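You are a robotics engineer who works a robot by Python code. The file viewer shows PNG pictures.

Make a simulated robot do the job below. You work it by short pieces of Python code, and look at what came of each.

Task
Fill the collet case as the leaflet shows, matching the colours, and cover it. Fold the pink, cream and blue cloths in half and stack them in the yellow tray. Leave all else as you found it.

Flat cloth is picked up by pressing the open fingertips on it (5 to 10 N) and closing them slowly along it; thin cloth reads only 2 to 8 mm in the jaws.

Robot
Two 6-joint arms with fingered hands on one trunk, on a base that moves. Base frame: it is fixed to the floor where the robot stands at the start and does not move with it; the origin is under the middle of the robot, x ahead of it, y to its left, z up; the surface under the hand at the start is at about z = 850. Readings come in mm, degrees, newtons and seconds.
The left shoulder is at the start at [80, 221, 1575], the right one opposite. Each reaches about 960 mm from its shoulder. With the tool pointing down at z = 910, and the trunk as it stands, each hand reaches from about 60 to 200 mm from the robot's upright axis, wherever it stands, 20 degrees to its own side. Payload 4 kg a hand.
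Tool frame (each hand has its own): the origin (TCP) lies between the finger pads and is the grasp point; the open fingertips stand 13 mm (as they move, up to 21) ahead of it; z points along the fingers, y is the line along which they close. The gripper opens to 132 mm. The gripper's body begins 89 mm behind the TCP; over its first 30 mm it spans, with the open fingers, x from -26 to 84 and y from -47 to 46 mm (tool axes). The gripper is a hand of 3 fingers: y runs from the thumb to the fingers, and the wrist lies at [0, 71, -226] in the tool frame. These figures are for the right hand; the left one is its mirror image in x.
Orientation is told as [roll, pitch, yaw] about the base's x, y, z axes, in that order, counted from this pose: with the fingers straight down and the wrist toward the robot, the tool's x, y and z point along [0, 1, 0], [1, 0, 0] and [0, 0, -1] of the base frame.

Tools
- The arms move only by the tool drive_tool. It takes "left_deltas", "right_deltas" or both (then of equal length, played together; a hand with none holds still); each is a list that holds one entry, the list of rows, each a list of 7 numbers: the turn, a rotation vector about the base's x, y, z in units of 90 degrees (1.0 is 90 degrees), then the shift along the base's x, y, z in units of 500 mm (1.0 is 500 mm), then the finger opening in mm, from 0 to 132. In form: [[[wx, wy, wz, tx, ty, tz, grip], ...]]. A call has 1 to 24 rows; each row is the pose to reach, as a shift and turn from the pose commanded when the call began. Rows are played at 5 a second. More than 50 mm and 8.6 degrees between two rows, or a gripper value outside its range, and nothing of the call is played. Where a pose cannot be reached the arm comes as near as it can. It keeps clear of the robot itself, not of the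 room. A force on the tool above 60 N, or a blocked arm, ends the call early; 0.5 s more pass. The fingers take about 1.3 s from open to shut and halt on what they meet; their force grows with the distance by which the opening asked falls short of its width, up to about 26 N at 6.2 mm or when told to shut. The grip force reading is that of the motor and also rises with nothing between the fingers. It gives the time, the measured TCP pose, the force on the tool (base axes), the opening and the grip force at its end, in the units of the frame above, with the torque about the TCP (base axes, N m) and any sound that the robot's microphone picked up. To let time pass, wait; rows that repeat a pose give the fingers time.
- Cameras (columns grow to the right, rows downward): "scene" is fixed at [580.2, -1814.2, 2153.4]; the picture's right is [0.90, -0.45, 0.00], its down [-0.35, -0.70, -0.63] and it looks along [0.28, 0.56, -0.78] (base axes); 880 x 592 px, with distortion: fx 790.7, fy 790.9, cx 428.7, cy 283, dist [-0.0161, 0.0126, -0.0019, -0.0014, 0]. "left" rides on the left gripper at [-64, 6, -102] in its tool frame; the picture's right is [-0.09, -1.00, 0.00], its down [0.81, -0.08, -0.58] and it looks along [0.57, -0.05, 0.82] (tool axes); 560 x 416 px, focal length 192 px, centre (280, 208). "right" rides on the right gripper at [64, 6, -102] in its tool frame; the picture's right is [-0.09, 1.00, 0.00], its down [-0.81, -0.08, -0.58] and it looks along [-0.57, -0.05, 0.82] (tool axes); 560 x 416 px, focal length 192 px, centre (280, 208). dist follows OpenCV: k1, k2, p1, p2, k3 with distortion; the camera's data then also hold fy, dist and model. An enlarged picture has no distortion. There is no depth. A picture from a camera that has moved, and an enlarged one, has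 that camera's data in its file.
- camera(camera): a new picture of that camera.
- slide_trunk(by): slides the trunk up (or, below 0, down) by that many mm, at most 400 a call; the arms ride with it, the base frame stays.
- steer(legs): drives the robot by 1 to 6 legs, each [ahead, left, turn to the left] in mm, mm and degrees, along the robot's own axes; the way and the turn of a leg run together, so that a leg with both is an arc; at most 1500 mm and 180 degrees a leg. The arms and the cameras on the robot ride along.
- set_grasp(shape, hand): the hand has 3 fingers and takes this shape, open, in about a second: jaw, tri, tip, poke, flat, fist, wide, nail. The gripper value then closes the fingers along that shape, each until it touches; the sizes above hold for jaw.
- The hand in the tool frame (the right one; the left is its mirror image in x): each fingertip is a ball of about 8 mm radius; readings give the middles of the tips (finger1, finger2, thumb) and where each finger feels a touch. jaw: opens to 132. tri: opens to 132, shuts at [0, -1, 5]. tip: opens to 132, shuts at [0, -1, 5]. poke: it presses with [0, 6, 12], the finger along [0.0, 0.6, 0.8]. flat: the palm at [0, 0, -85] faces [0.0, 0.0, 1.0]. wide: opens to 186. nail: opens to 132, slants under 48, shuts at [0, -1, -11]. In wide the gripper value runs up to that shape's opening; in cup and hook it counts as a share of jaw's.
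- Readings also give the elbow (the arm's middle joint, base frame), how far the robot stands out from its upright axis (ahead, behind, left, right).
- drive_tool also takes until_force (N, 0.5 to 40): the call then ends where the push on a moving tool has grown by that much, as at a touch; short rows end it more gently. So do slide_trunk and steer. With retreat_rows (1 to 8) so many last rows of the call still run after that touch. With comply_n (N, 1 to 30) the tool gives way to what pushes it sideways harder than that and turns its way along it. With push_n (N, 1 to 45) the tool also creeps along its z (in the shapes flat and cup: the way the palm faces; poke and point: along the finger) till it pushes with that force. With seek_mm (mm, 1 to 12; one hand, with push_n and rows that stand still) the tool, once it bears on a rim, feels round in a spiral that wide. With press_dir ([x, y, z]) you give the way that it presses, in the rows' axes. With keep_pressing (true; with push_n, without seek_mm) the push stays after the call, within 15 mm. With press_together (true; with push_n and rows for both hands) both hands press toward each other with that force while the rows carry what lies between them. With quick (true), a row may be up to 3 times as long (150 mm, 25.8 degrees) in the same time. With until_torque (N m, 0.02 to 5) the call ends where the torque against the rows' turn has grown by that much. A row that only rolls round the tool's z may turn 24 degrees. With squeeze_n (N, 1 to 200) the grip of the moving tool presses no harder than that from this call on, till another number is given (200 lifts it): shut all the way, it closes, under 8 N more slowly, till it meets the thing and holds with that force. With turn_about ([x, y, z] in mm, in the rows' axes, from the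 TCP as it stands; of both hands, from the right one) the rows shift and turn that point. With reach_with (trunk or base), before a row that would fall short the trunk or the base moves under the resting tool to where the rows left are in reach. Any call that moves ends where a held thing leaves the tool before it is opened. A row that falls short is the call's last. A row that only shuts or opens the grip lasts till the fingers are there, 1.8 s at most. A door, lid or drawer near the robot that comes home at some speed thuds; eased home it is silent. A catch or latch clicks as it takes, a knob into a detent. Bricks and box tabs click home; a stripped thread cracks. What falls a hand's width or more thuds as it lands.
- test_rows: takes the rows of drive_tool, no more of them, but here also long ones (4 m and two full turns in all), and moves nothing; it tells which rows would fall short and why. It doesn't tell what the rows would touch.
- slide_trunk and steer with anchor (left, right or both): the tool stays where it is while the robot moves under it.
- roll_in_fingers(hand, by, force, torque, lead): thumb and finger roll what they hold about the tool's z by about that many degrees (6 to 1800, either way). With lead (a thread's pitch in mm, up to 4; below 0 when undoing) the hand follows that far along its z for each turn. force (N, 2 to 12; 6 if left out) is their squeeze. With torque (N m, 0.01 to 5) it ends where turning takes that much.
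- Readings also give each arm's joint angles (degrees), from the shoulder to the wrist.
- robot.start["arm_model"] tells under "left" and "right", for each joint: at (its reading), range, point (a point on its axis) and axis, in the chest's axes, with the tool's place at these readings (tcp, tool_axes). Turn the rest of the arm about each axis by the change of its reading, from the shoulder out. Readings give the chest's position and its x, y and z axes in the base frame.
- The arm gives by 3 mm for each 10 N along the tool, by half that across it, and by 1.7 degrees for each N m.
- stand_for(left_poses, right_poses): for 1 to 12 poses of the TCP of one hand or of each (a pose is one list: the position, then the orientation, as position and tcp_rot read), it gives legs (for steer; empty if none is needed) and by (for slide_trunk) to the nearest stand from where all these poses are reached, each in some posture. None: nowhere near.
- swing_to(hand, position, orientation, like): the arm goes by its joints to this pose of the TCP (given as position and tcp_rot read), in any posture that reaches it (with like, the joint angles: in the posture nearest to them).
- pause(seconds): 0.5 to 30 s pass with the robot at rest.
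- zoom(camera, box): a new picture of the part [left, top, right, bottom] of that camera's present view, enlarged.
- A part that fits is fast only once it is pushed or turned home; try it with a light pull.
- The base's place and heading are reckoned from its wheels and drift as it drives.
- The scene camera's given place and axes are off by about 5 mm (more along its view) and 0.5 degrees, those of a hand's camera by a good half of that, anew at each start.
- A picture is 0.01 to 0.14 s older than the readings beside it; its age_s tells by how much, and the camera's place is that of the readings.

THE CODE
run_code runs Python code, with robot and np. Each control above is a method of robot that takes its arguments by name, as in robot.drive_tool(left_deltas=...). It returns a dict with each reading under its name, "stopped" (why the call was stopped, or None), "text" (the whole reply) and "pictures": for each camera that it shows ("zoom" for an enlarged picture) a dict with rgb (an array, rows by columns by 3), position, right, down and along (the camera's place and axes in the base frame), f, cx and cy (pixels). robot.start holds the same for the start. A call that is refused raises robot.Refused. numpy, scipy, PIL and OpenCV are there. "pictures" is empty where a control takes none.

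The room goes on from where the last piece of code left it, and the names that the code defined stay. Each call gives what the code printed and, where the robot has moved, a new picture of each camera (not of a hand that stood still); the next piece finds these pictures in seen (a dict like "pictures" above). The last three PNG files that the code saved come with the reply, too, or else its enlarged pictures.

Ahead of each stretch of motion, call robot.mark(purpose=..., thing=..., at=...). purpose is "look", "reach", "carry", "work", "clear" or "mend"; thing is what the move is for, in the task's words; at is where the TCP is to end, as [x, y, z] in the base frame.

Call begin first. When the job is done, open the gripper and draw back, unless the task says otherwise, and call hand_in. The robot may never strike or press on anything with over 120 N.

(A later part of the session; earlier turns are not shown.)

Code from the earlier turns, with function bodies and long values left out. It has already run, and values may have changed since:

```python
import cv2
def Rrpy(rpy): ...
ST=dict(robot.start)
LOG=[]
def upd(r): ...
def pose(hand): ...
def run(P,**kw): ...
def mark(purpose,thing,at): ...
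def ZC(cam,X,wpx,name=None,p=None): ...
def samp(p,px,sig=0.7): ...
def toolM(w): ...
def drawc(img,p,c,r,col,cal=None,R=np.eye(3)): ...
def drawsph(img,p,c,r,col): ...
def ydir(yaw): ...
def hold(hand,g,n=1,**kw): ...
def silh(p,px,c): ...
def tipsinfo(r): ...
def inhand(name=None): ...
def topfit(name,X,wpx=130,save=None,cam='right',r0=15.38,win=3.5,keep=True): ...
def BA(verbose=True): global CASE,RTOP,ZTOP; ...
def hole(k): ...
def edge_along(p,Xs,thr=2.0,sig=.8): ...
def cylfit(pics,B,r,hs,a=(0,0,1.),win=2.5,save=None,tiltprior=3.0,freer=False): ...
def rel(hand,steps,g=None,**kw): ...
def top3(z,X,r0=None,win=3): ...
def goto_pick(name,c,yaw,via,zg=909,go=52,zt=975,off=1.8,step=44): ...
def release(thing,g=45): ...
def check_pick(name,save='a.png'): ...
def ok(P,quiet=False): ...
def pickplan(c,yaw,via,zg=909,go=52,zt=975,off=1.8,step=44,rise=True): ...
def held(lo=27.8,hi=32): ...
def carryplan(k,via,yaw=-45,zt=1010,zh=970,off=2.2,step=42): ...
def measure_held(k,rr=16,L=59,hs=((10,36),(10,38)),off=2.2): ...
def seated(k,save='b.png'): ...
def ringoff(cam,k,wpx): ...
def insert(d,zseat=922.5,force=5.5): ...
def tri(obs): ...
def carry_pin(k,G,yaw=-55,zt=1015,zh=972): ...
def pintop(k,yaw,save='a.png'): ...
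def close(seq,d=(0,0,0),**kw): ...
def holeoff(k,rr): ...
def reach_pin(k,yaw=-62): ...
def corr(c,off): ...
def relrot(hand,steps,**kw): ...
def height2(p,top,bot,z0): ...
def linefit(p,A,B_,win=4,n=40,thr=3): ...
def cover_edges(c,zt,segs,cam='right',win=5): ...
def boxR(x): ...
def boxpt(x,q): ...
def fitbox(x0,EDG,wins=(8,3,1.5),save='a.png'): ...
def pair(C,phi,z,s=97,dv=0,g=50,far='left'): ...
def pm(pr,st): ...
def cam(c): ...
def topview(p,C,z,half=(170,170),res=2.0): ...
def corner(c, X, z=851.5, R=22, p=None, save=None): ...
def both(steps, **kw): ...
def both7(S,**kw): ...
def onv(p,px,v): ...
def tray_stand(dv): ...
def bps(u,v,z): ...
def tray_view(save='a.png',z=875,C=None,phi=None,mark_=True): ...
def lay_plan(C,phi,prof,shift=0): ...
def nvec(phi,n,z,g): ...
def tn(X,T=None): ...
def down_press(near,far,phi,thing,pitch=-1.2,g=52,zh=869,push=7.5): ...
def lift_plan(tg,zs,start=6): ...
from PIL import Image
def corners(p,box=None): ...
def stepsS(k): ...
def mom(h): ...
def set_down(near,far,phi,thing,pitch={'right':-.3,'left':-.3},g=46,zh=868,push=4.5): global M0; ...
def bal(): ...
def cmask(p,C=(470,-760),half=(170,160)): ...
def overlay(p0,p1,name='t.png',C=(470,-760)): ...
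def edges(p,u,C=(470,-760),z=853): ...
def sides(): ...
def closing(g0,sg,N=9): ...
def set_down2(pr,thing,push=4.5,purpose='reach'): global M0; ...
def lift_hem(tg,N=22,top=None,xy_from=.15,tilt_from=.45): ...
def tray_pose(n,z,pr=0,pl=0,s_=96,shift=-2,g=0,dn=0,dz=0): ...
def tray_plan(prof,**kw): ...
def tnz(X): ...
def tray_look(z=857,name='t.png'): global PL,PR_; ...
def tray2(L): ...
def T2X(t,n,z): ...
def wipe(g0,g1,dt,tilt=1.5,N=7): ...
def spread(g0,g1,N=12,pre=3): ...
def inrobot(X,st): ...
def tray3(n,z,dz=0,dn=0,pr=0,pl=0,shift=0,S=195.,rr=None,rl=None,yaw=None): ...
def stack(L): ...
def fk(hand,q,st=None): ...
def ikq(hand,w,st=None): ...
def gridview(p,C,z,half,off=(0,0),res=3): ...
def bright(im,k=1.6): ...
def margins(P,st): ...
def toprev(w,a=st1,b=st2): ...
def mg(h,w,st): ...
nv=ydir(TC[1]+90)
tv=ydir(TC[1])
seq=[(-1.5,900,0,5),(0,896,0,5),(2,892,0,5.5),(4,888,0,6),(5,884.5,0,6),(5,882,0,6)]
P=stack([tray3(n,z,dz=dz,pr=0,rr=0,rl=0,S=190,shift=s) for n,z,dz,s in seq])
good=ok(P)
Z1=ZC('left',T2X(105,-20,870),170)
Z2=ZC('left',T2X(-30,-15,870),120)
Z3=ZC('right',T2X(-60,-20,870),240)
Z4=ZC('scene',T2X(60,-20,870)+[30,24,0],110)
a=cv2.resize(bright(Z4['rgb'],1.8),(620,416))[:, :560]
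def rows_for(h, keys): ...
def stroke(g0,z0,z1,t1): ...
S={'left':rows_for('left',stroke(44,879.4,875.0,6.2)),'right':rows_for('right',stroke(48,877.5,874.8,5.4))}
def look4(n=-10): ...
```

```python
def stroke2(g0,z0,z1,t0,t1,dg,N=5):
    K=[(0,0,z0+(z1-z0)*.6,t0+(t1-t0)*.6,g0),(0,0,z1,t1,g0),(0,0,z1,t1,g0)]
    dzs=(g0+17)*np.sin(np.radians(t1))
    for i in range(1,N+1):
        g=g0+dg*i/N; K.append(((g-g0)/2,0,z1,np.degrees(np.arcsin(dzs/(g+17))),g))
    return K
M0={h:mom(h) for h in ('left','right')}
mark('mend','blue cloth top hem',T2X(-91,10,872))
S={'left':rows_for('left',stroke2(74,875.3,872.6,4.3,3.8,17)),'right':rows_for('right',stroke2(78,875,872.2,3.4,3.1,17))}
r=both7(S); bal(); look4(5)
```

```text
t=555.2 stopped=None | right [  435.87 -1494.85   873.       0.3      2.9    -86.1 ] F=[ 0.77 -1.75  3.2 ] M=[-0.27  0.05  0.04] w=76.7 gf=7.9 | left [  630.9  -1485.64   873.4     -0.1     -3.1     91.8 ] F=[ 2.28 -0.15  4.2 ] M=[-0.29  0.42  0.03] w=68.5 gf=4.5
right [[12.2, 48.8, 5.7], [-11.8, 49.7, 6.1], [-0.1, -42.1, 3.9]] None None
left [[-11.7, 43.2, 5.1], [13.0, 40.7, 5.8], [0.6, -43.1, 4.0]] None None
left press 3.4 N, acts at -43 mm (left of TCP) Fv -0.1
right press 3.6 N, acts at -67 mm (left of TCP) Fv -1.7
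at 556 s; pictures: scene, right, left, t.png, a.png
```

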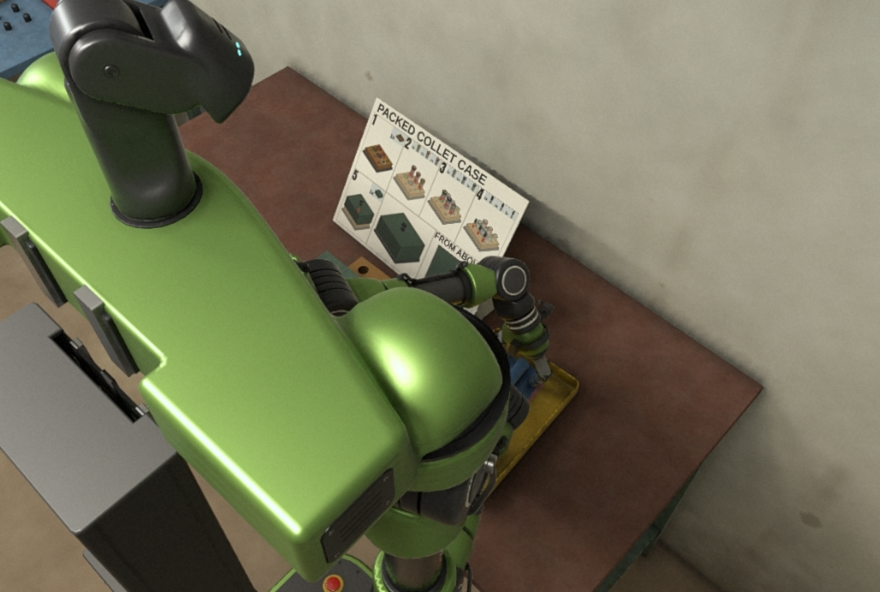

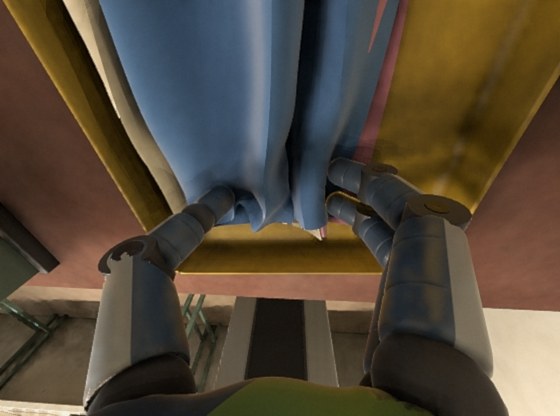

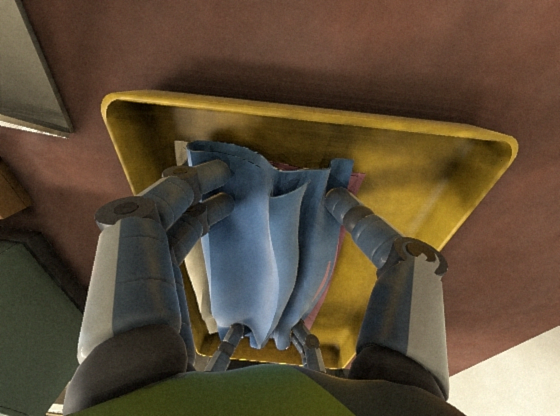

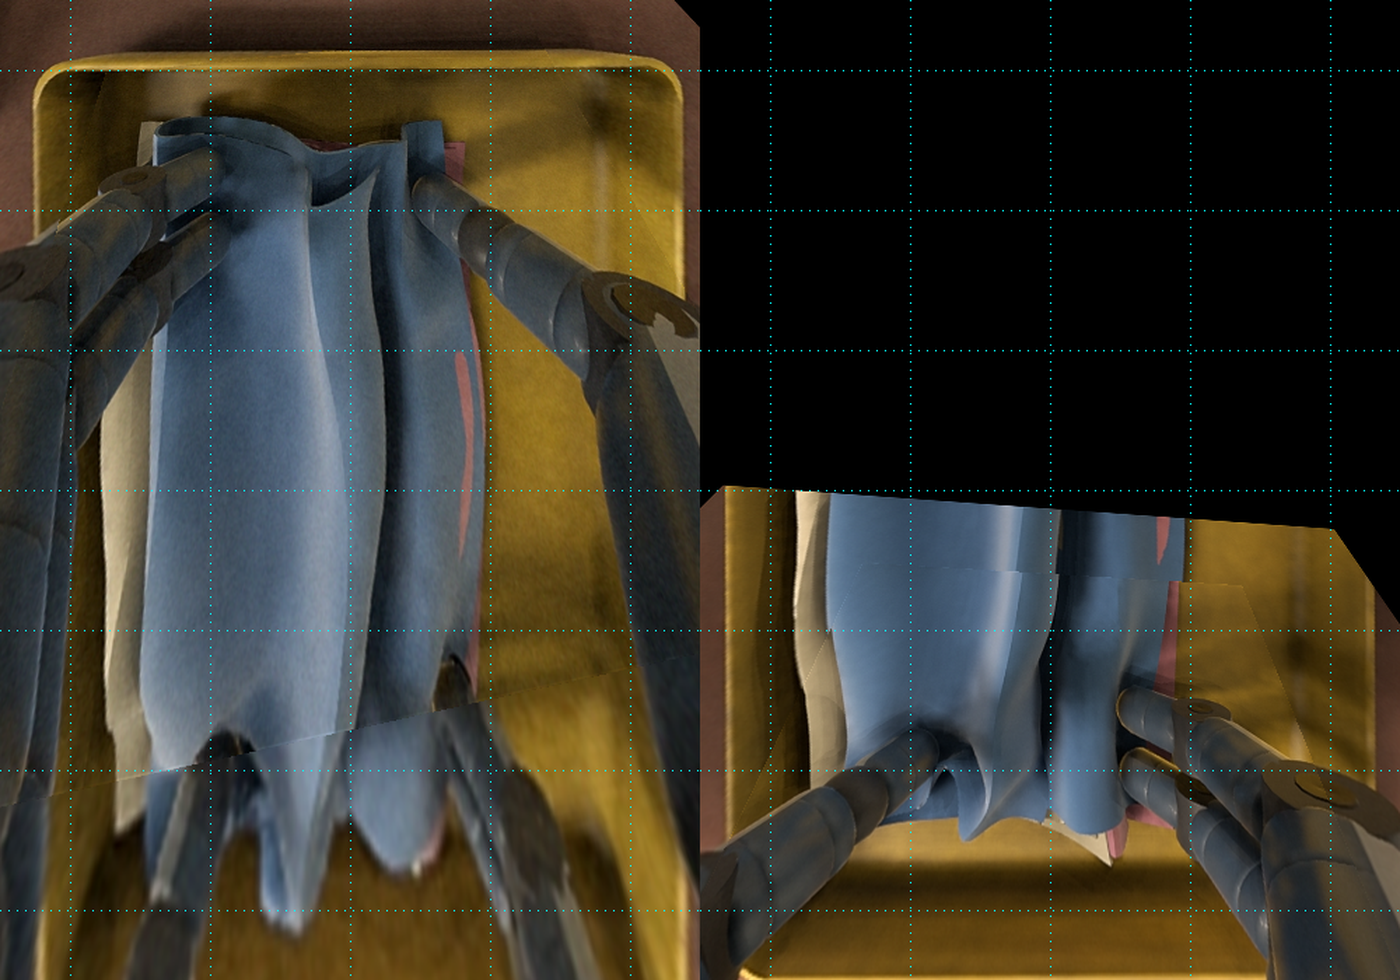

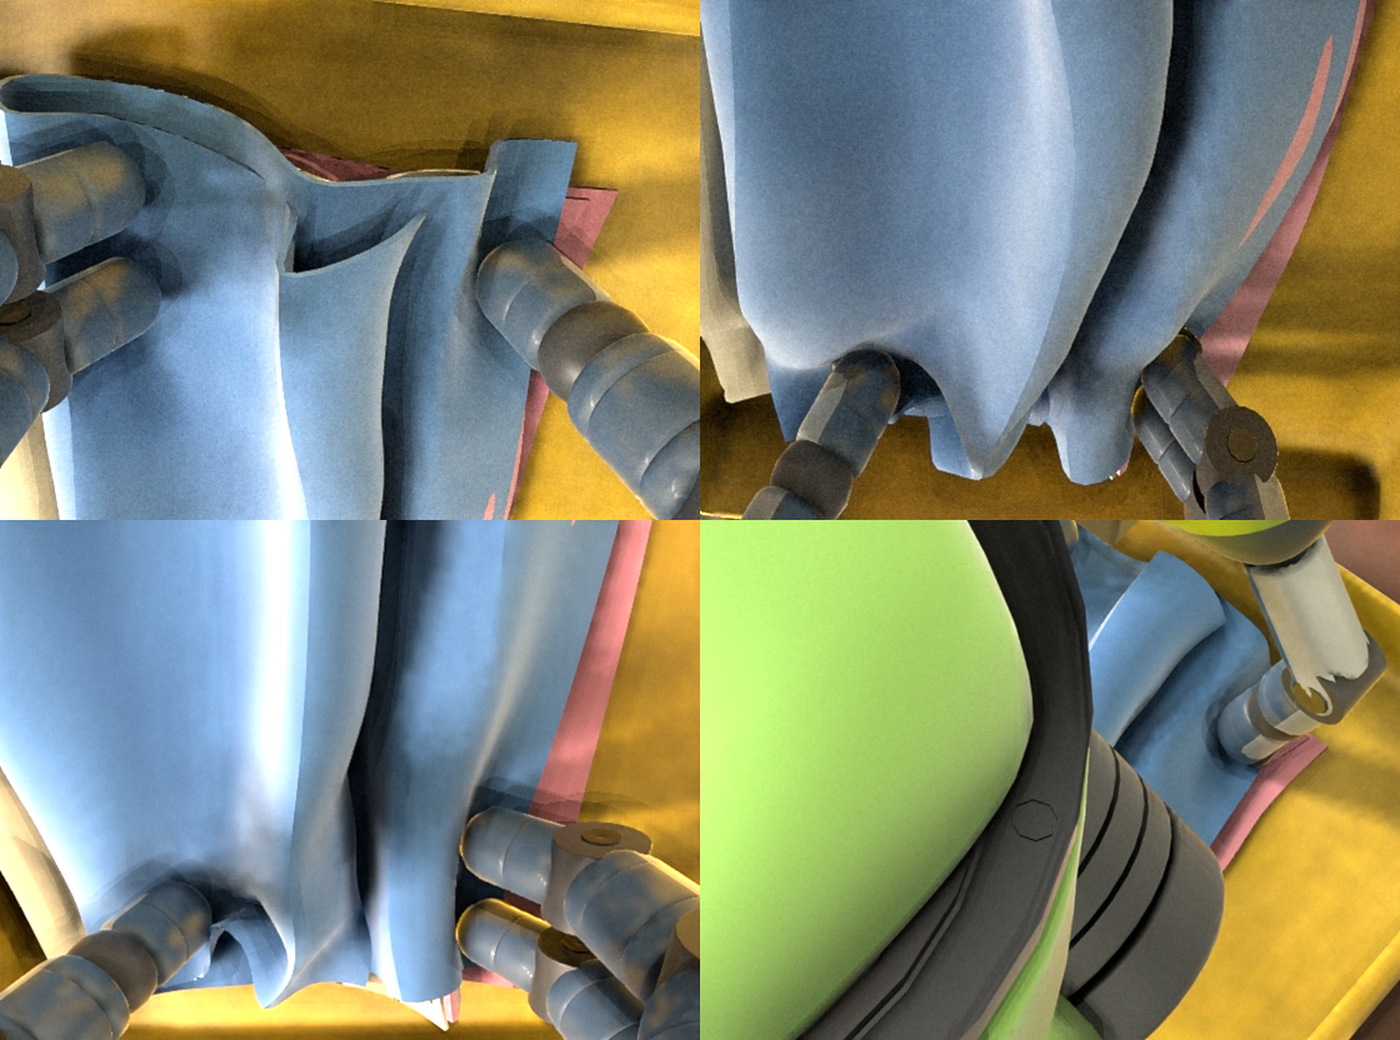

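```python
print(LOG[-1]); print(np.round(np.array(S['left']),2)); print(np.round(np.array(S['right']),2))
r=upd(robot.camera(camera='left')); print(ST['left_width'],ST['right_width'],ST['left_grasp_force'],ST['right_grasp_force'],ST['left_fingertips'],ST['right_fingertips'])
```

```text
clock: 555.2
left_position: [1080.2, -1199.3, 873.4]
left_tcp_rot: [-0.1, -3.1, 110.8]
left_wrist_force: [2.2, 0.6, 4.2]
left_moment: [-0.41, 0.3, 0.03]
left_width: 68.5
left_grasp_force: 4.5
left_shape: jaw
left_fingertips: [[-11.7, 43.2, 5.1], [13.0, 40.7, 5.8], [0.6, -43.1, 4.0]]
left_joint angles: [-20.5, 26.1, 0.0, 49.2, 37.9, -65.3, 98.1]
left_elbow: [736.0, -1141.0, 1227.0]
right_position: [898.8, -1271.5, 873.0]
right_tcp_rot: [0.3, 2.9, -67.1]
right_wrist_force: [1.3, -1.4, 3.2]
right_moment: [-0.27, -0.04, 0.04]
right_width: 76.7
right_grasp_force: 7.9
right_shape: jaw
right_fingertips: [[12.2, 48.8, 5.7], [-11.8, 49.7, 6.1], [-0.1, -42.1, 3.9]]
right_joint angles: [-20.8, -8.6, 0.0, 92.4, 42.5, -73.1, 98.7]
right_elbow: [673.0, -1566.0, 1170.0]
left joints allow a turn about the tool's z of: [40.0, -50.0]
right joints allow a turn about the tool's z of: [50.0, -80.0]
trunk travel left (down, up): [-799.0, 41.0]
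robot x, y, heading: [533.8, -1375.3, 19.9]
stands out: [660.0, 290.0, 310.0, 320.0]
chest position: [539.2, -1374.3, 1546.5]
chest axes: [[0.9402, 0.3405, -0.0015], [-0.3405, 0.9402, 0.0009], [0.0017, -0.0003, 1.0]]
[[ 0.    0.   -1.62 -0.3   0.    0.   74.  ]
 [ 0.    0.   -2.7  -0.5   0.    0.   74.  ]
 [ 0.    0.   -2.7  -0.5   0.    0.   74.  ]
 [-0.06  1.7  -2.7  -0.64  0.    0.   77.4 ]
 [-0.12  3.4  -2.7  -0.76  0.    0.   80.8 ]
 [-0.18  5.1  -2.7  -0.88  0.    0.   84.2 ]
 [-0.24  6.8  -2.7  -0.99  0.    0.   87.6 ]
 [-0.3   8.49 -2.7  -1.1   0.    0.   91.  ]]
[[ 0.    0.   -1.68 -0.18  0.    0.   78.  ]
 [ 0.    0.   -2.8  -0.3   0.    0.   78.  ]
 [ 0.    0.   -2.8  -0.3   0.    0.   78.  ]
 [-0.06  1.7  -2.8  -0.41  0.    0.   81.4 ]
 [-0.12  3.4  -2.8  -0.51  0.    0.   84.8 ]
 [-0.18  5.1  -2.8  -0.6   0.    0.   88.2 ]
 [-0.24  6.8  -2.8  -0.69  0.    0.   91.6 ]
 [-0.3   8.49 -2.8  -0.77  0.    0.   95.  ]]
68.5 76.7 4.5 7.9 [[-11.7, 43.2, 5.1], [13.0, 40.7, 5.8], [0.6, -43.1, 4.0]] [[12.2, 48.8, 5.7], [-11.8, 49.7, 6.1], [-0.1, -42.1, 3.9]]
at 556 s; pictures: none, as the robot has not moved
```

```python
r=upd(robot.pause(seconds=0.5)); print(r['text'][:1500]); bal()
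```

```text
clock: 556.7
left_position: [1079.7, -1198.2, 873.4]
left_tcp_rot: [-0.1, -3.1, 110.8]
left_wrist_force: [1.6, 0.6, 4.1]
left_mean force: [1.74, 0.55, 4.25]
left_moment: [-0.29, 0.31, 0.03]
left_width: 60.3
left_grasp_force: 0.7
left_shape: jaw
left_fingertips: [[-12.3, 39.1, 4.4], [11.7, 37.2, 6.4], [-0.5, -39.6, 3.7]]
left_joint angles: [-20.5, 26.0, 0.0, 49.4, 37.9, -65.5, 98.1]
left_elbow: [735.0, -1141.0, 1226.0]
right_position: [898.8, -1270.6, 872.5]
right_tcp_rot: [0.3, 2.9, -67.1]
right_wrist_force: [0.4, 0.4, 0.3]
right_mean force: [0.47, 0.22, 0.23]
right_moment: [-0.09, -0.01, 0.03]
right_width: 58.0
right_grasp_force: 0.9
right_shape: jaw
right_fingertips: [[12.5, 37.9, 5.3], [-12.1, 38.0, 4.6], [0.1, -36.2, 4.1]]
right_joint angles: [-20.8, -8.5, 0.0, 92.3, 42.5, -73.0, 98.6]
right_elbow: [673.0, -1566.0, 1170.0]
trunk travel left (down, up): [-799.0, 41.0]
robot x, y, heading: [533.8, -1375.2, 19.9]
stands out: [660.0, 290.0, 310.0, 310.0]
chest position: [539.2, -1373.5, 1546.5]
chest axes: [[0.9402, 0.3407, -0.0018], [-0.3407, 0.9402, 0.0004], [0.0018, 0.0002, 1.0]]
left press 3.3 N, acts at -9 mm (left of TCP) Fv 0.0
right press 0.7 N, acts at -86 mm (left of TCP) Fv 0.2
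at 557 s; pictures: scene
```

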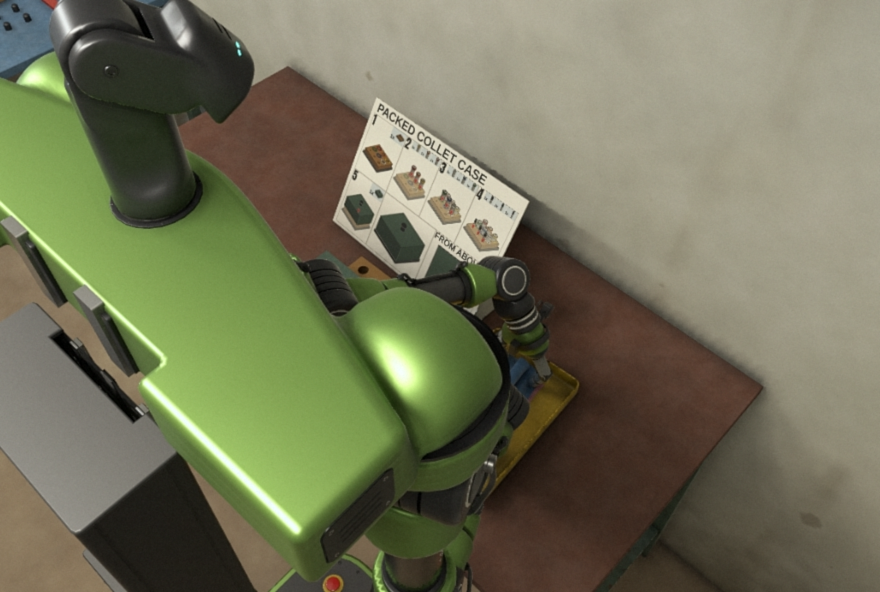

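```python
look4(5)
def tips(h):
    w=pose(h); R=Rrpy(w[3:6]); return tnz(w[:3]+np.array(ST[h+'_fingertips'])@R.T)
print(tips('left'));print(tips('right'))
```

```text
[[115.7  51.2 871.1]
 [ 91.7  49.5 869. ]
 [103.6 -27.4 867.6]]
[[ -77.8  -27.9  865.4]
 [-102.4  -28.9  865.9]
 [ -92.7   45.5  870.2]]
at 557 s; pictures: t.png, a.png
```

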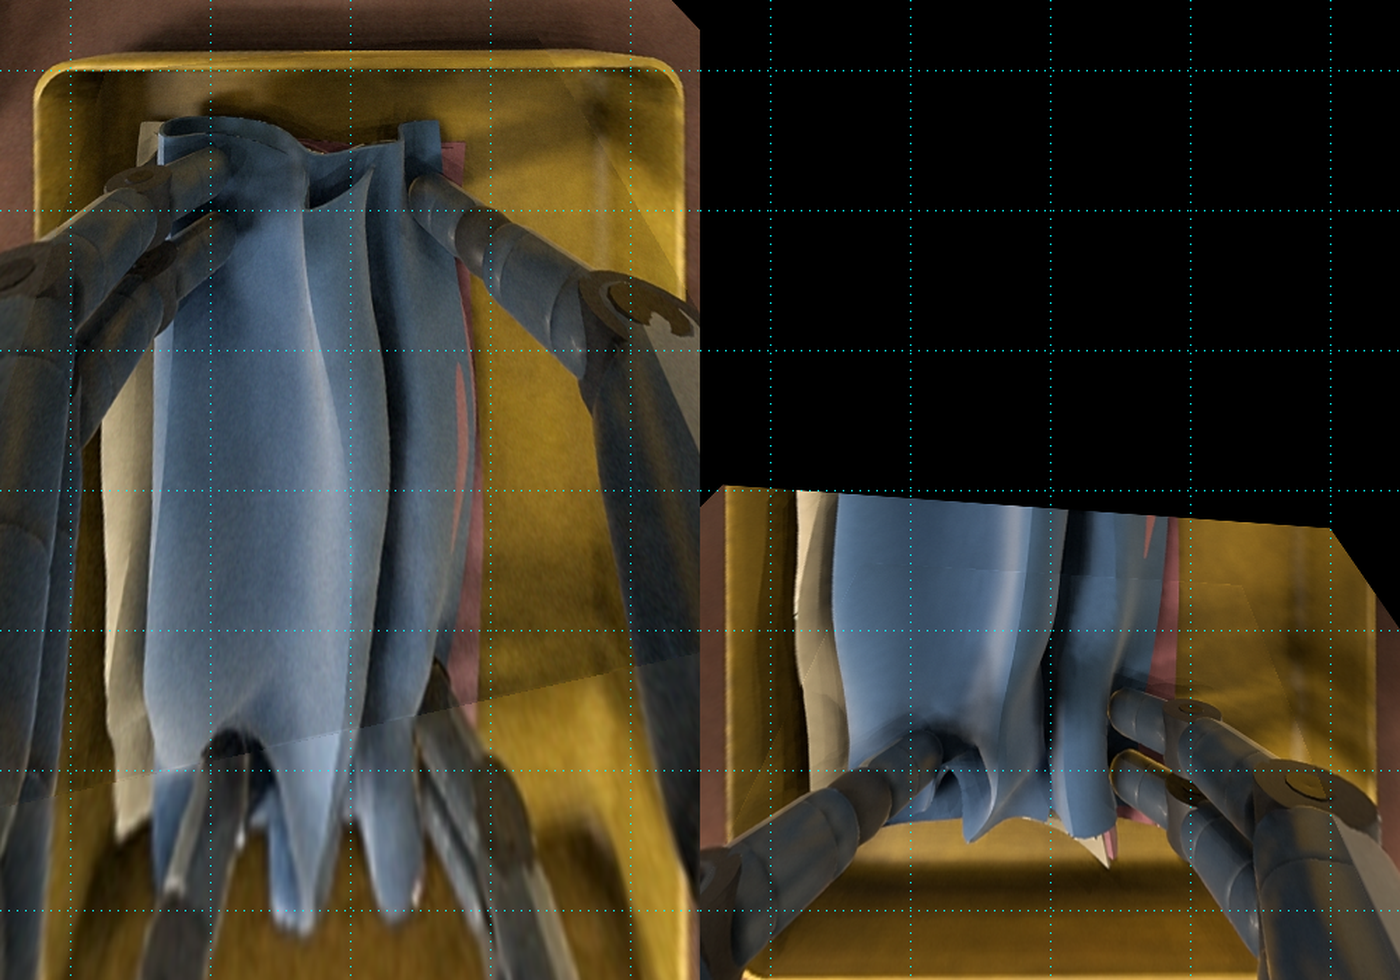

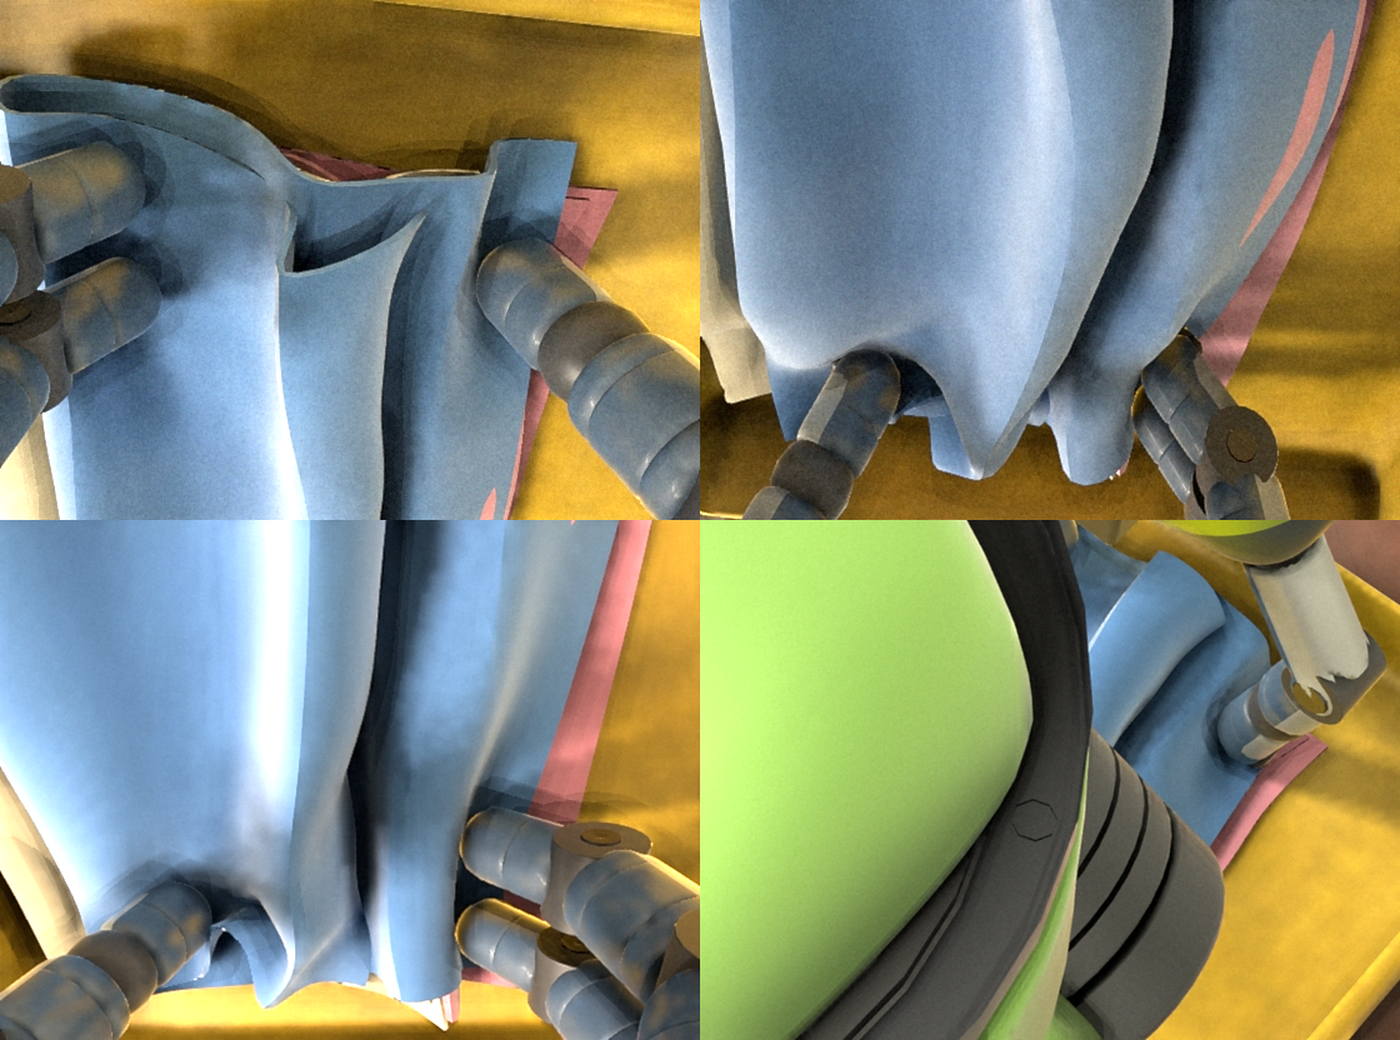

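```python
def tip_rows(h,keys):
    # keys: (dn of hem-side tip, dt, dz of that tip, abs tilt, g); the hem-side tip is the reference
    w=pose(h); t0=-w[4] if h=='left' else w[4]; g0=ST[h+'_width']; out=[]
    def off(g,th):
        a=np.radians(th); y=(g+17)/2; return np.array([-y*np.cos(a)+4.5*np.sin(a),-y*np.sin(a)-4.5*np.cos(a)])
    for dn,dt,dz,tl,g in keys:
        e=np.array([dn,dz])+off(g0,t0)-off(g,tl); d=nv*e[0]+tv*dt; out.append((d[0],d[1],e[1],tl-t0,0,0,g))
    return out
mark('mend','stack hems',T2X(-91,2,877))
S={'left':tip_rows('left',[(0,0,0,5,60.3),(-1,0,0,7.5,60.3),(-3,0,0,10,60.3),(-5.5,0,0,11,60.3),(-8,0,0,11,60.3)]),
   'right':tip_rows('right',[(0,0,-.8,5,58),(-1,0,-1.2,7.5,58),(-3,0,-1.2,10,58),(-5.5,0,-1.2,11,58),(-8,0,-1.2,11,58)])}
r=both7(S); bal(); print(tips('left'));print(tips('right')); look4(-5)
```

```text
t=558.2 stopped=None | right [  436.49 -1502.25   876.8      1.      10.9    -86.  ] F=[0.59 2.02 0.8 ] M=[-0.14  0.07  0.03] w=56.4 gf=0.0 | left [  631.27 -1492.54   878.6     -0.4    -10.9     91.8 ] F=[2.18 2.63 4.6 ] M=[-0.36  0.5   0.06] w=57.8 gf=0.0
right [[12.1, 35.8, 4.7], [-11.5, 35.0, 5.2], [0.1, -38.0, 4.1]] None None
left [[-12.3, 38.4, 5.2], [11.7, 38.6, 5.1], [0.1, -38.5, 3.6]] None None
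left press 3.8 N, acts at -56 mm (left of TCP) Fv 2.6
right press 1.2 N, acts at -97 mm (left of TCP) Fv 2.0
[[115.9  42.5 880.8]
 [ 91.9  42.8 880.8]
 [103.3 -33.3 867.8]]
[[ -78.2  -32.9  865.6]
 [-101.8  -32.8  864.9]
 [ -92.7   39.   880. ]]
at 558 s; pictures: scene, right, left, t.png, a.png
```

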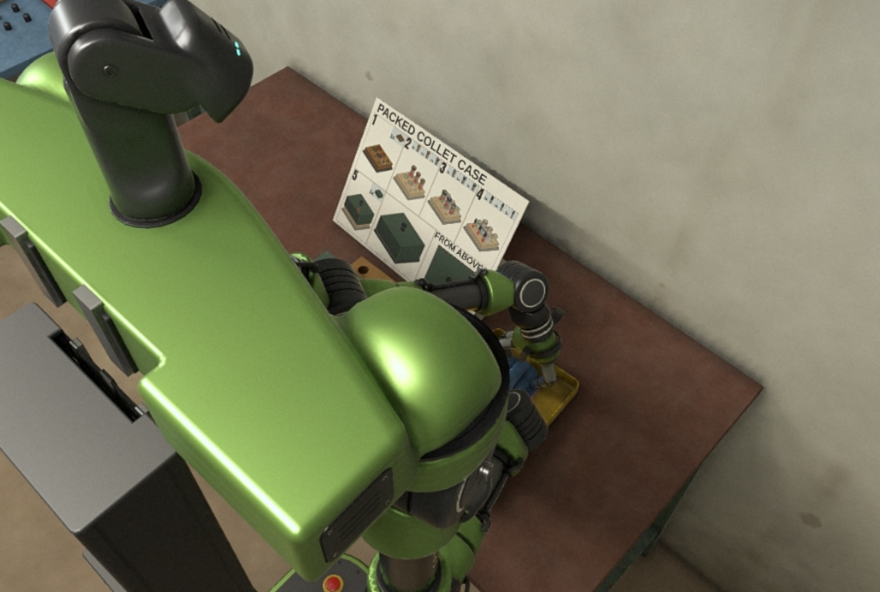

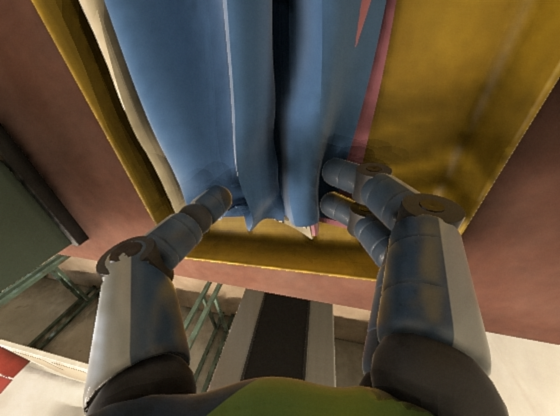

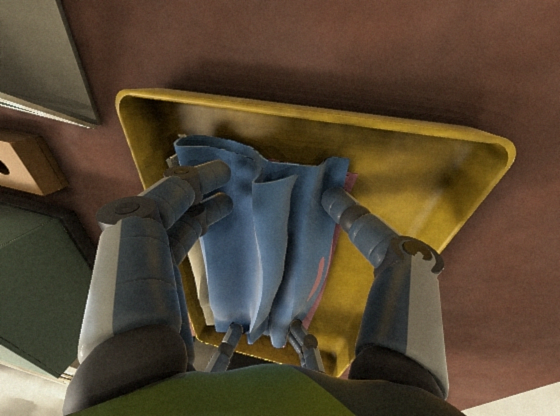

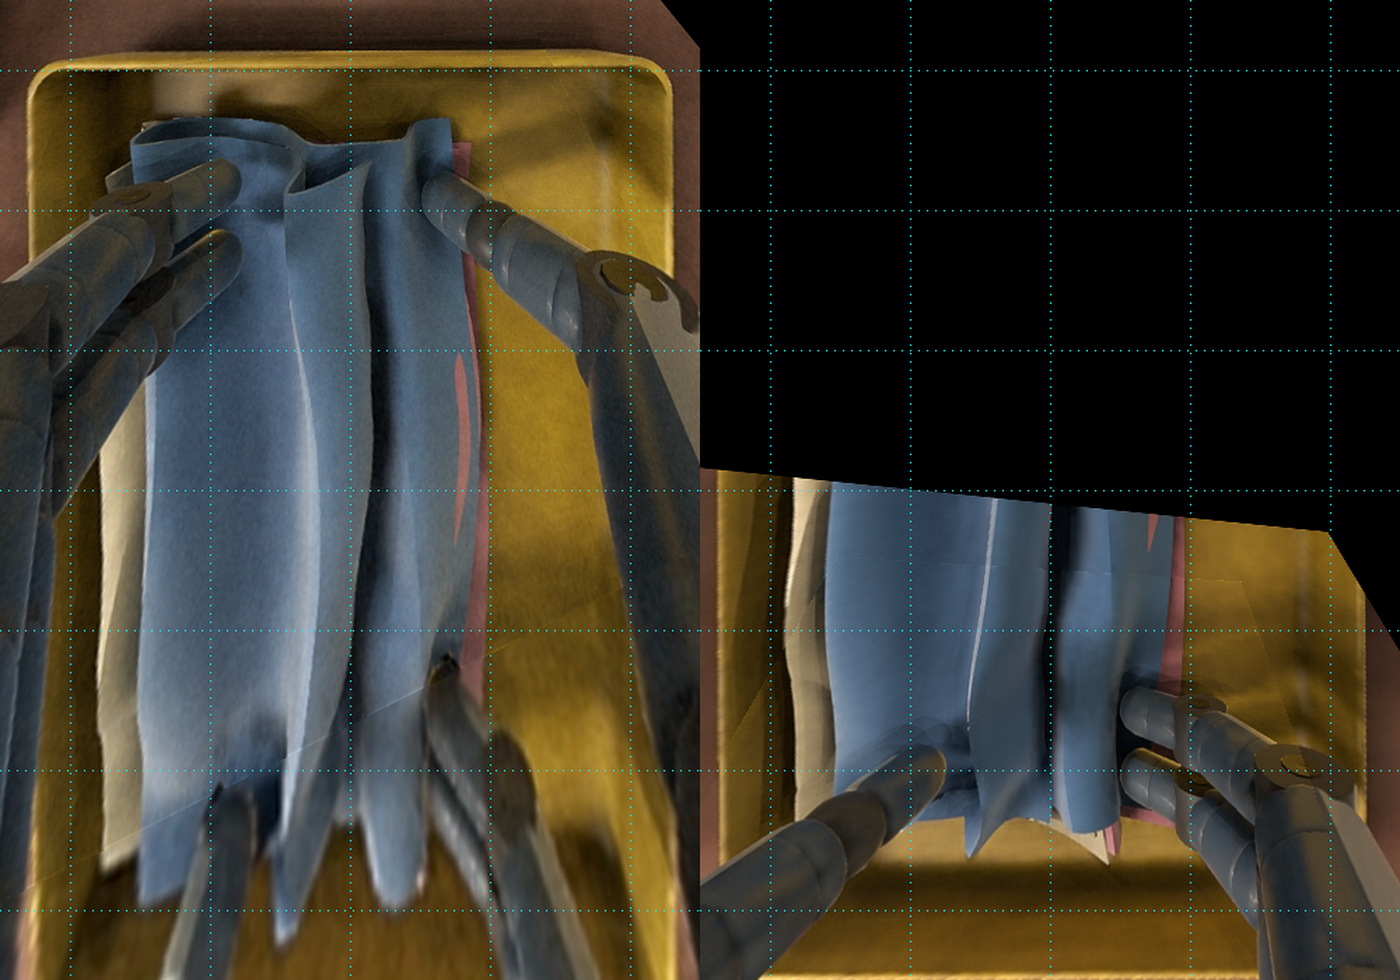

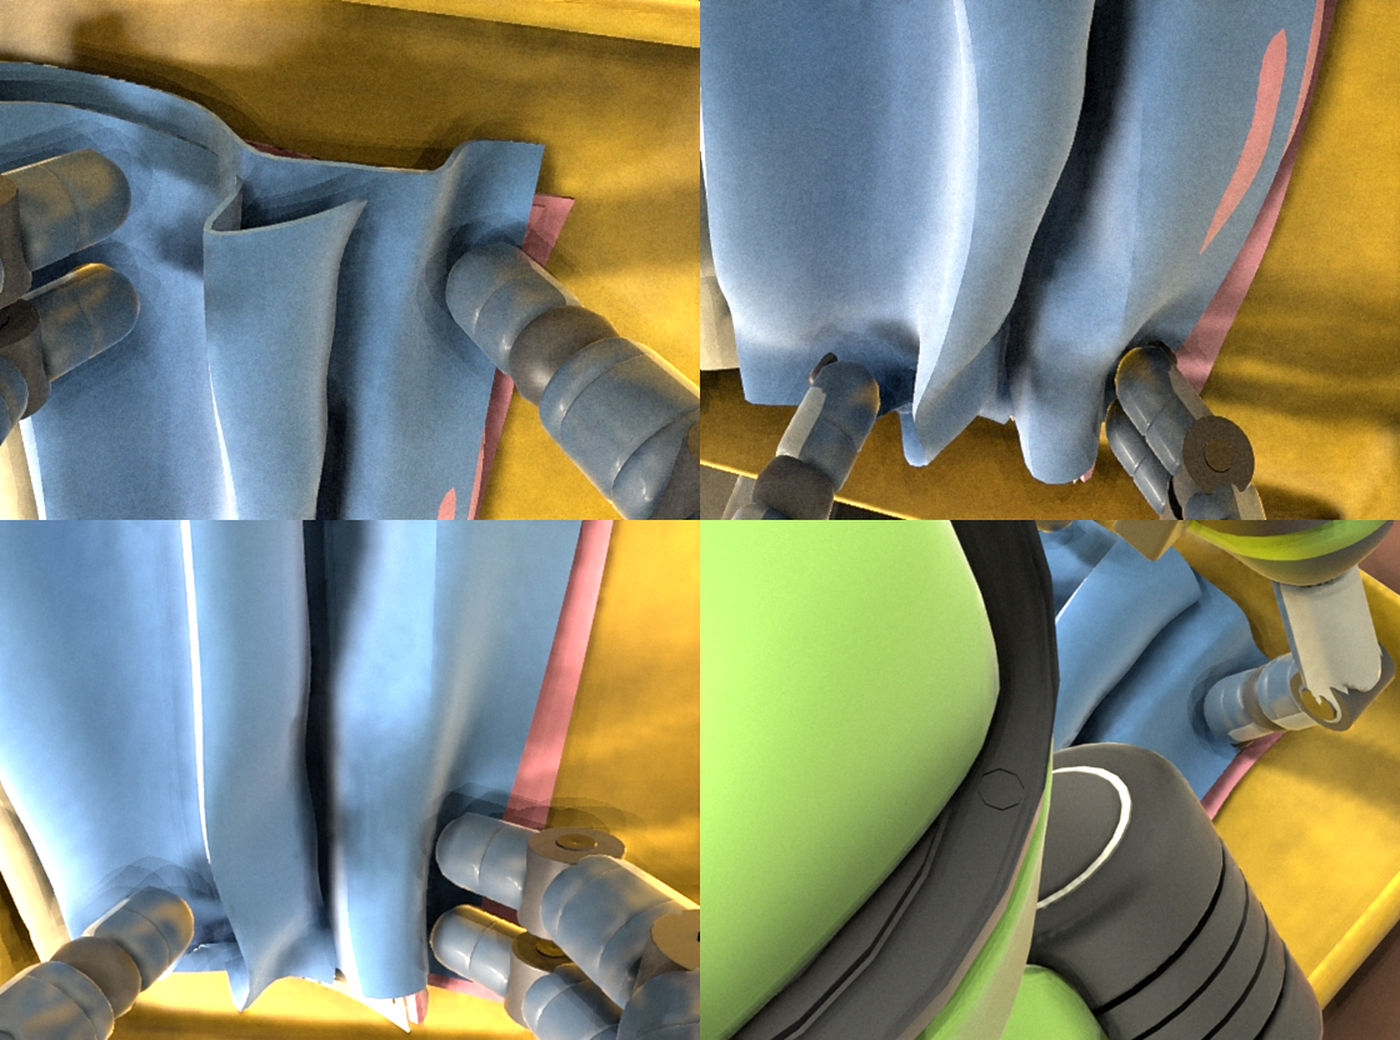

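```python
S={'left':tip_rows('left',[(-2,0,0,11.5,60.3),(-5.5,.3,-.1,12.5,60.3),(-9.5,.6,-.2,13.5,60.3),(-13.5,1,-.3,14.5,60.3),(-16.5,1.2,-.4,15,60.3),(-18,1.2,-.4,15,60.3)]),
   'right':tip_rows('right',[(-2,0,-.3,11.5,58),(-6,-.3,-.4,12.5,58),(-10.5,-.6,-.4,13.5,58),(-15,-1,-.4,14.5,58),(-19,-1.2,-.4,15,58),(-21,-1.2,-.4,15,58)])}
r=both7(S); bal(); print(tips('left'));print(tips('right')); look4(-15)
```

```text
t=560.0 stopped=None | right [  436.63 -1523.35   879.2      1.4     14.8    -85.9 ] F=[0.57 3.19 2.1 ] M=[-0.16  0.11  0.04] w=58.0 gf=0.1 | left [  632.92 -1511.09   879.9     -0.8    -15.1     91.9 ] F=[2.01 1.85 0.9 ] M=[-0.3   0.41  0.1 ] w=60.1 gf=0.0
right [[12.5, 37.5, 6.1], [-12.4, 35.8, 6.7], [0.1, -38.0, 4.1]] None None
left [[-12.3, 38.4, 5.2], [11.7, 38.6, 5.1], [-0.3, -40.4, 3.6]] None None
left press 0.1 N, acts at -1590 mm (left of TCP) Fv 1.8
right press 2.5 N, acts at -54 mm (left of TCP) Fv 3.2
[[116.9  23.6 885. ]
 [ 92.9  23.9 884.9]
 [104.8 -52.8 865.9]]
[[ -78.2  -54.4  864. ]
 [-103.1  -53.4  863.3]
 [ -93.3   17.6  884.9]]
at 560 s; pictures: scene, right, left, t.png, a.png
```

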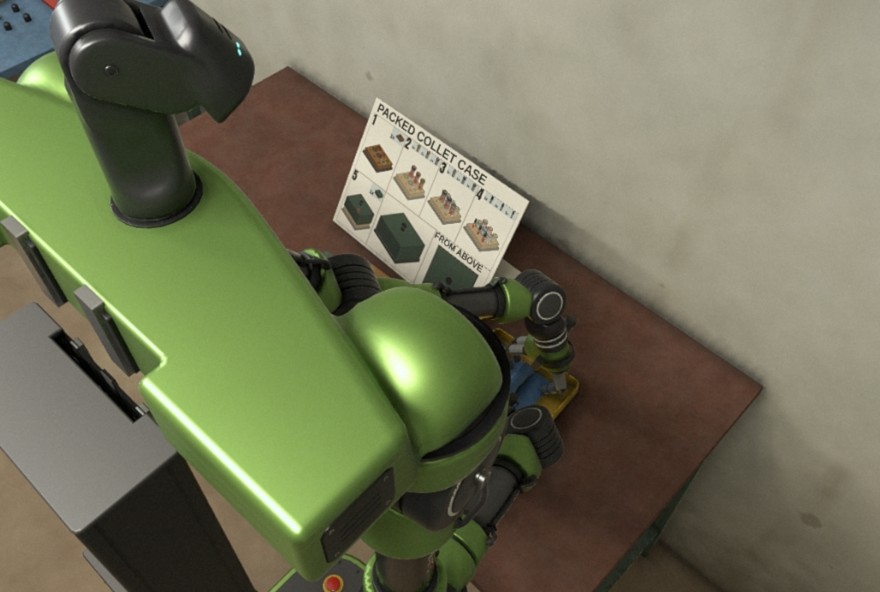

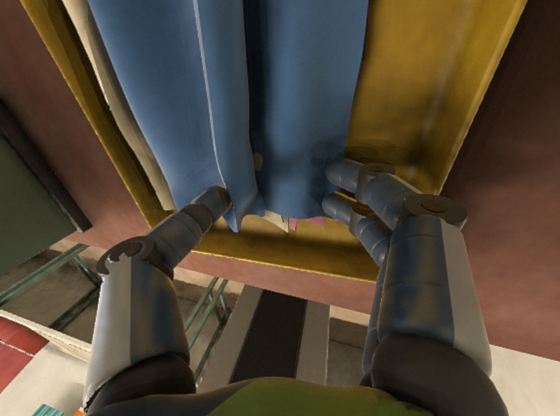

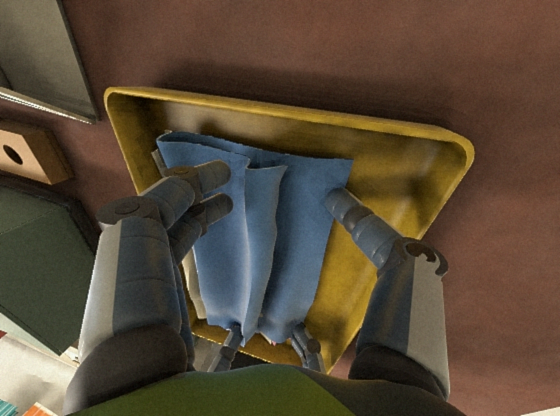

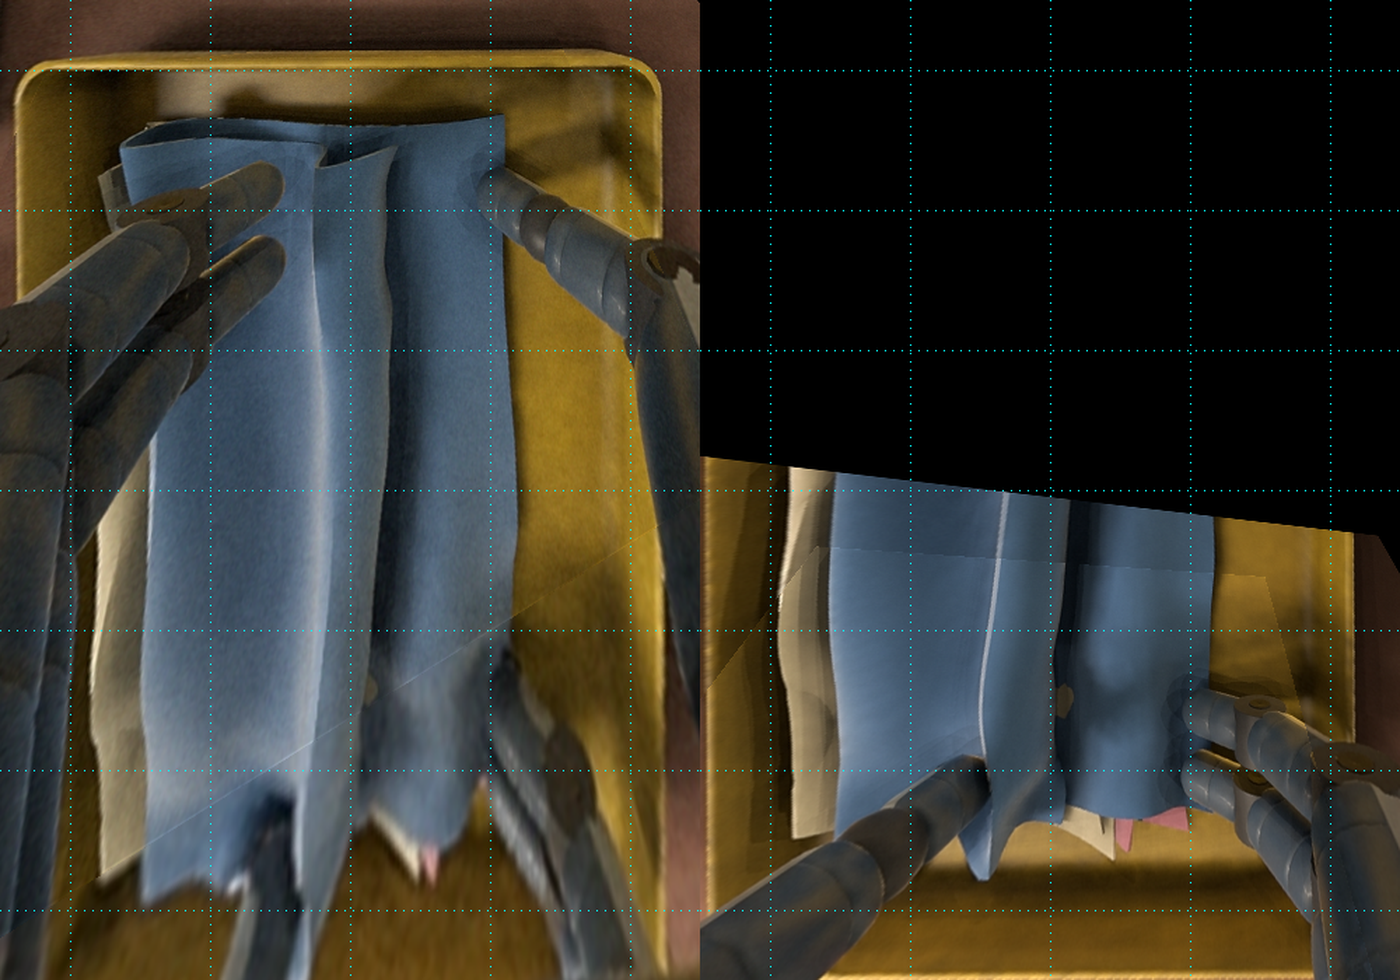

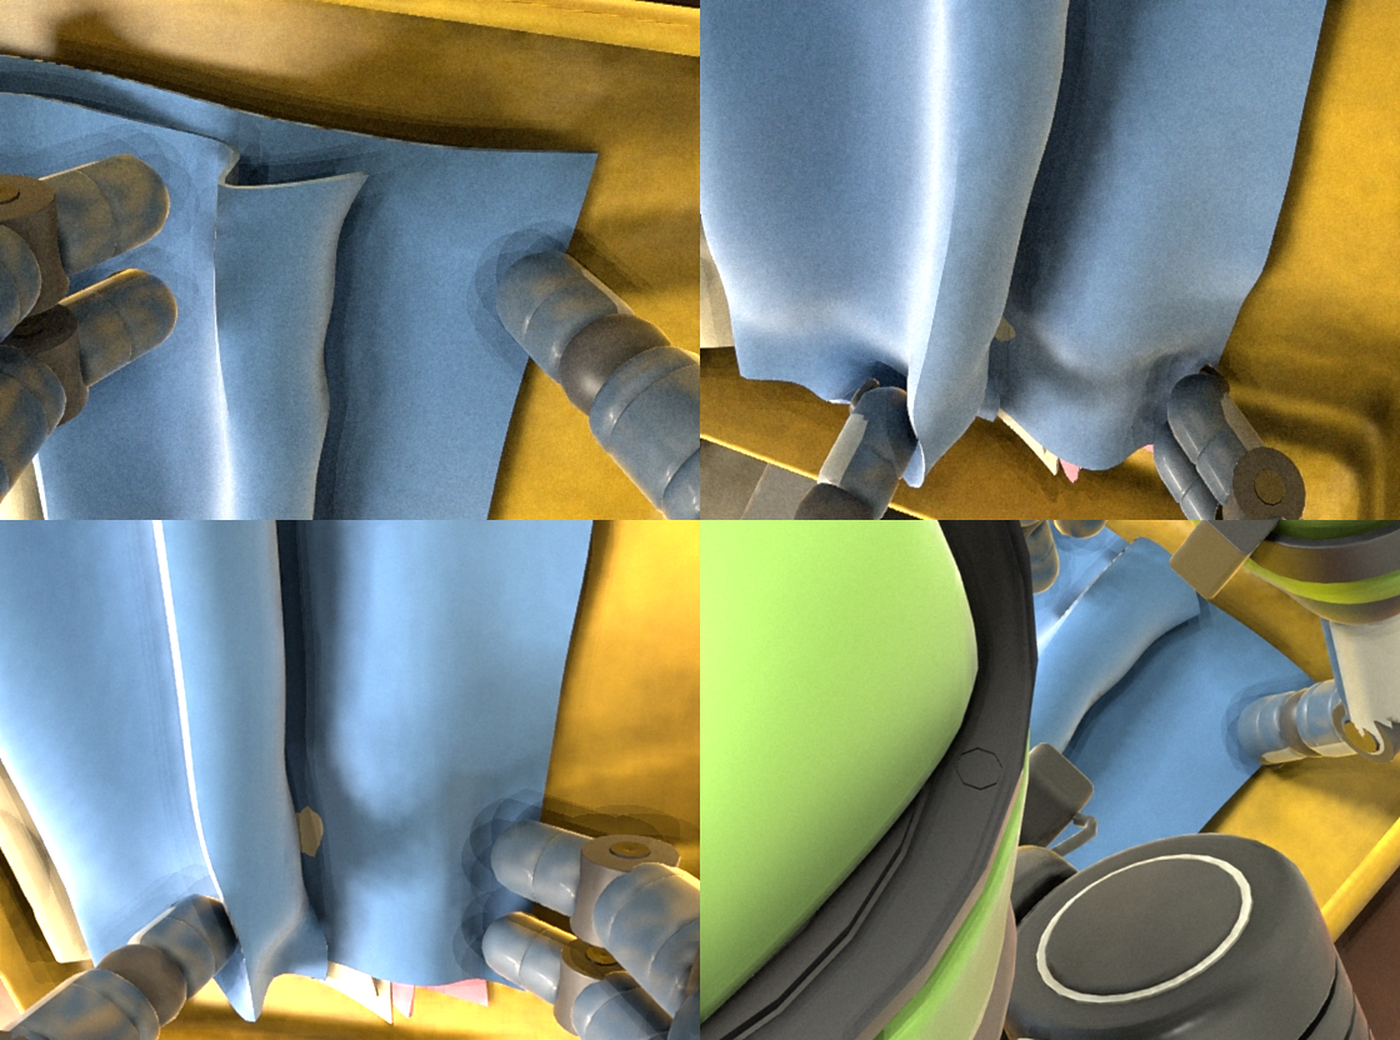

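```python
def tip_abs(h,keys):
    # keys: (n of hem-side tip, t of it, z of its underside, abs tilt, g)
    T_=tips(h); c=T_[2] if h=='left' else T_[:2].mean(0)
    return tip_rows(h,[(n-c[1],t-c[0],z+8-c[2],tl,g) for n,t,z,tl,g in keys])
mark('mend','blue cloth top hem',T2X(-91,45,885))
S={'left':tip_abs('left',[(-52,105,863,15,60.3),(-46,105,873,15,60.3),(-34,104,882,15,60.3),(-19,103,886,15,60.3),(-9,102,884,15,60.3),(-4,102,878,15,60.3),(-1,102,871,15,60.3),(2,102,866,15,60.3),(3,102,863,15,60.3),(3,102,862.3,15,60.3)]),
   'right':tip_abs('right',[(-53,-90.5,862,15,58),(-46,-90,874,15,58),(-31,-89,884,15,58),(-14,-88,888,15,58),(-2,-87,886,15,58),(4,-87,879,15,58),(7,-87,872,15,58),(10,-87,866,15,58),(11,-87,863,15,58),(11,-87,862,15,58)])}
r=both7(S); bal(); print(tips('left'));print(tips('right')); look4(5)
```

```text
t=562.6 stopped=None | right [  437.71 -1459.41   884.9      1.2     15.2    -85.9 ] F=[ 0.41 -0.04  1.  ] M=[-0.14  0.1   0.05] w=58.1 gf=0.1 | left [  628.28 -1455.44   885.      -0.7    -15.1     91.9 ] F=[1.81 0.65 1.6 ] M=[-0.21  0.41  0.11] w=59.9 gf=0.0
right [[12.2, 37.2, 5.4], [-12.5, 36.3, 5.5], [0.1, -38.0, 4.1]] None None
left [[-12.3, 38.4, 5.2], [11.7, 38.6, 5.1], [-0.2, -38.6, 3.9]] None None
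left press 0.8 N, acts at -80 mm (left of TCP) Fv 0.6
right press 1.4 N, acts at -76 mm (left of TCP) Fv -0.0
[[114.2  79.4 890.1]
 [ 90.2  79.7 890. ]
 [102.    4.8 871.2]]
[[ -75.3    9.6  870.2]
 [-100.     9.8  869.8]
 [ -90.    81.4  890.9]]
at 563 s; pictures: scene, right, left, t.png, a.png
```

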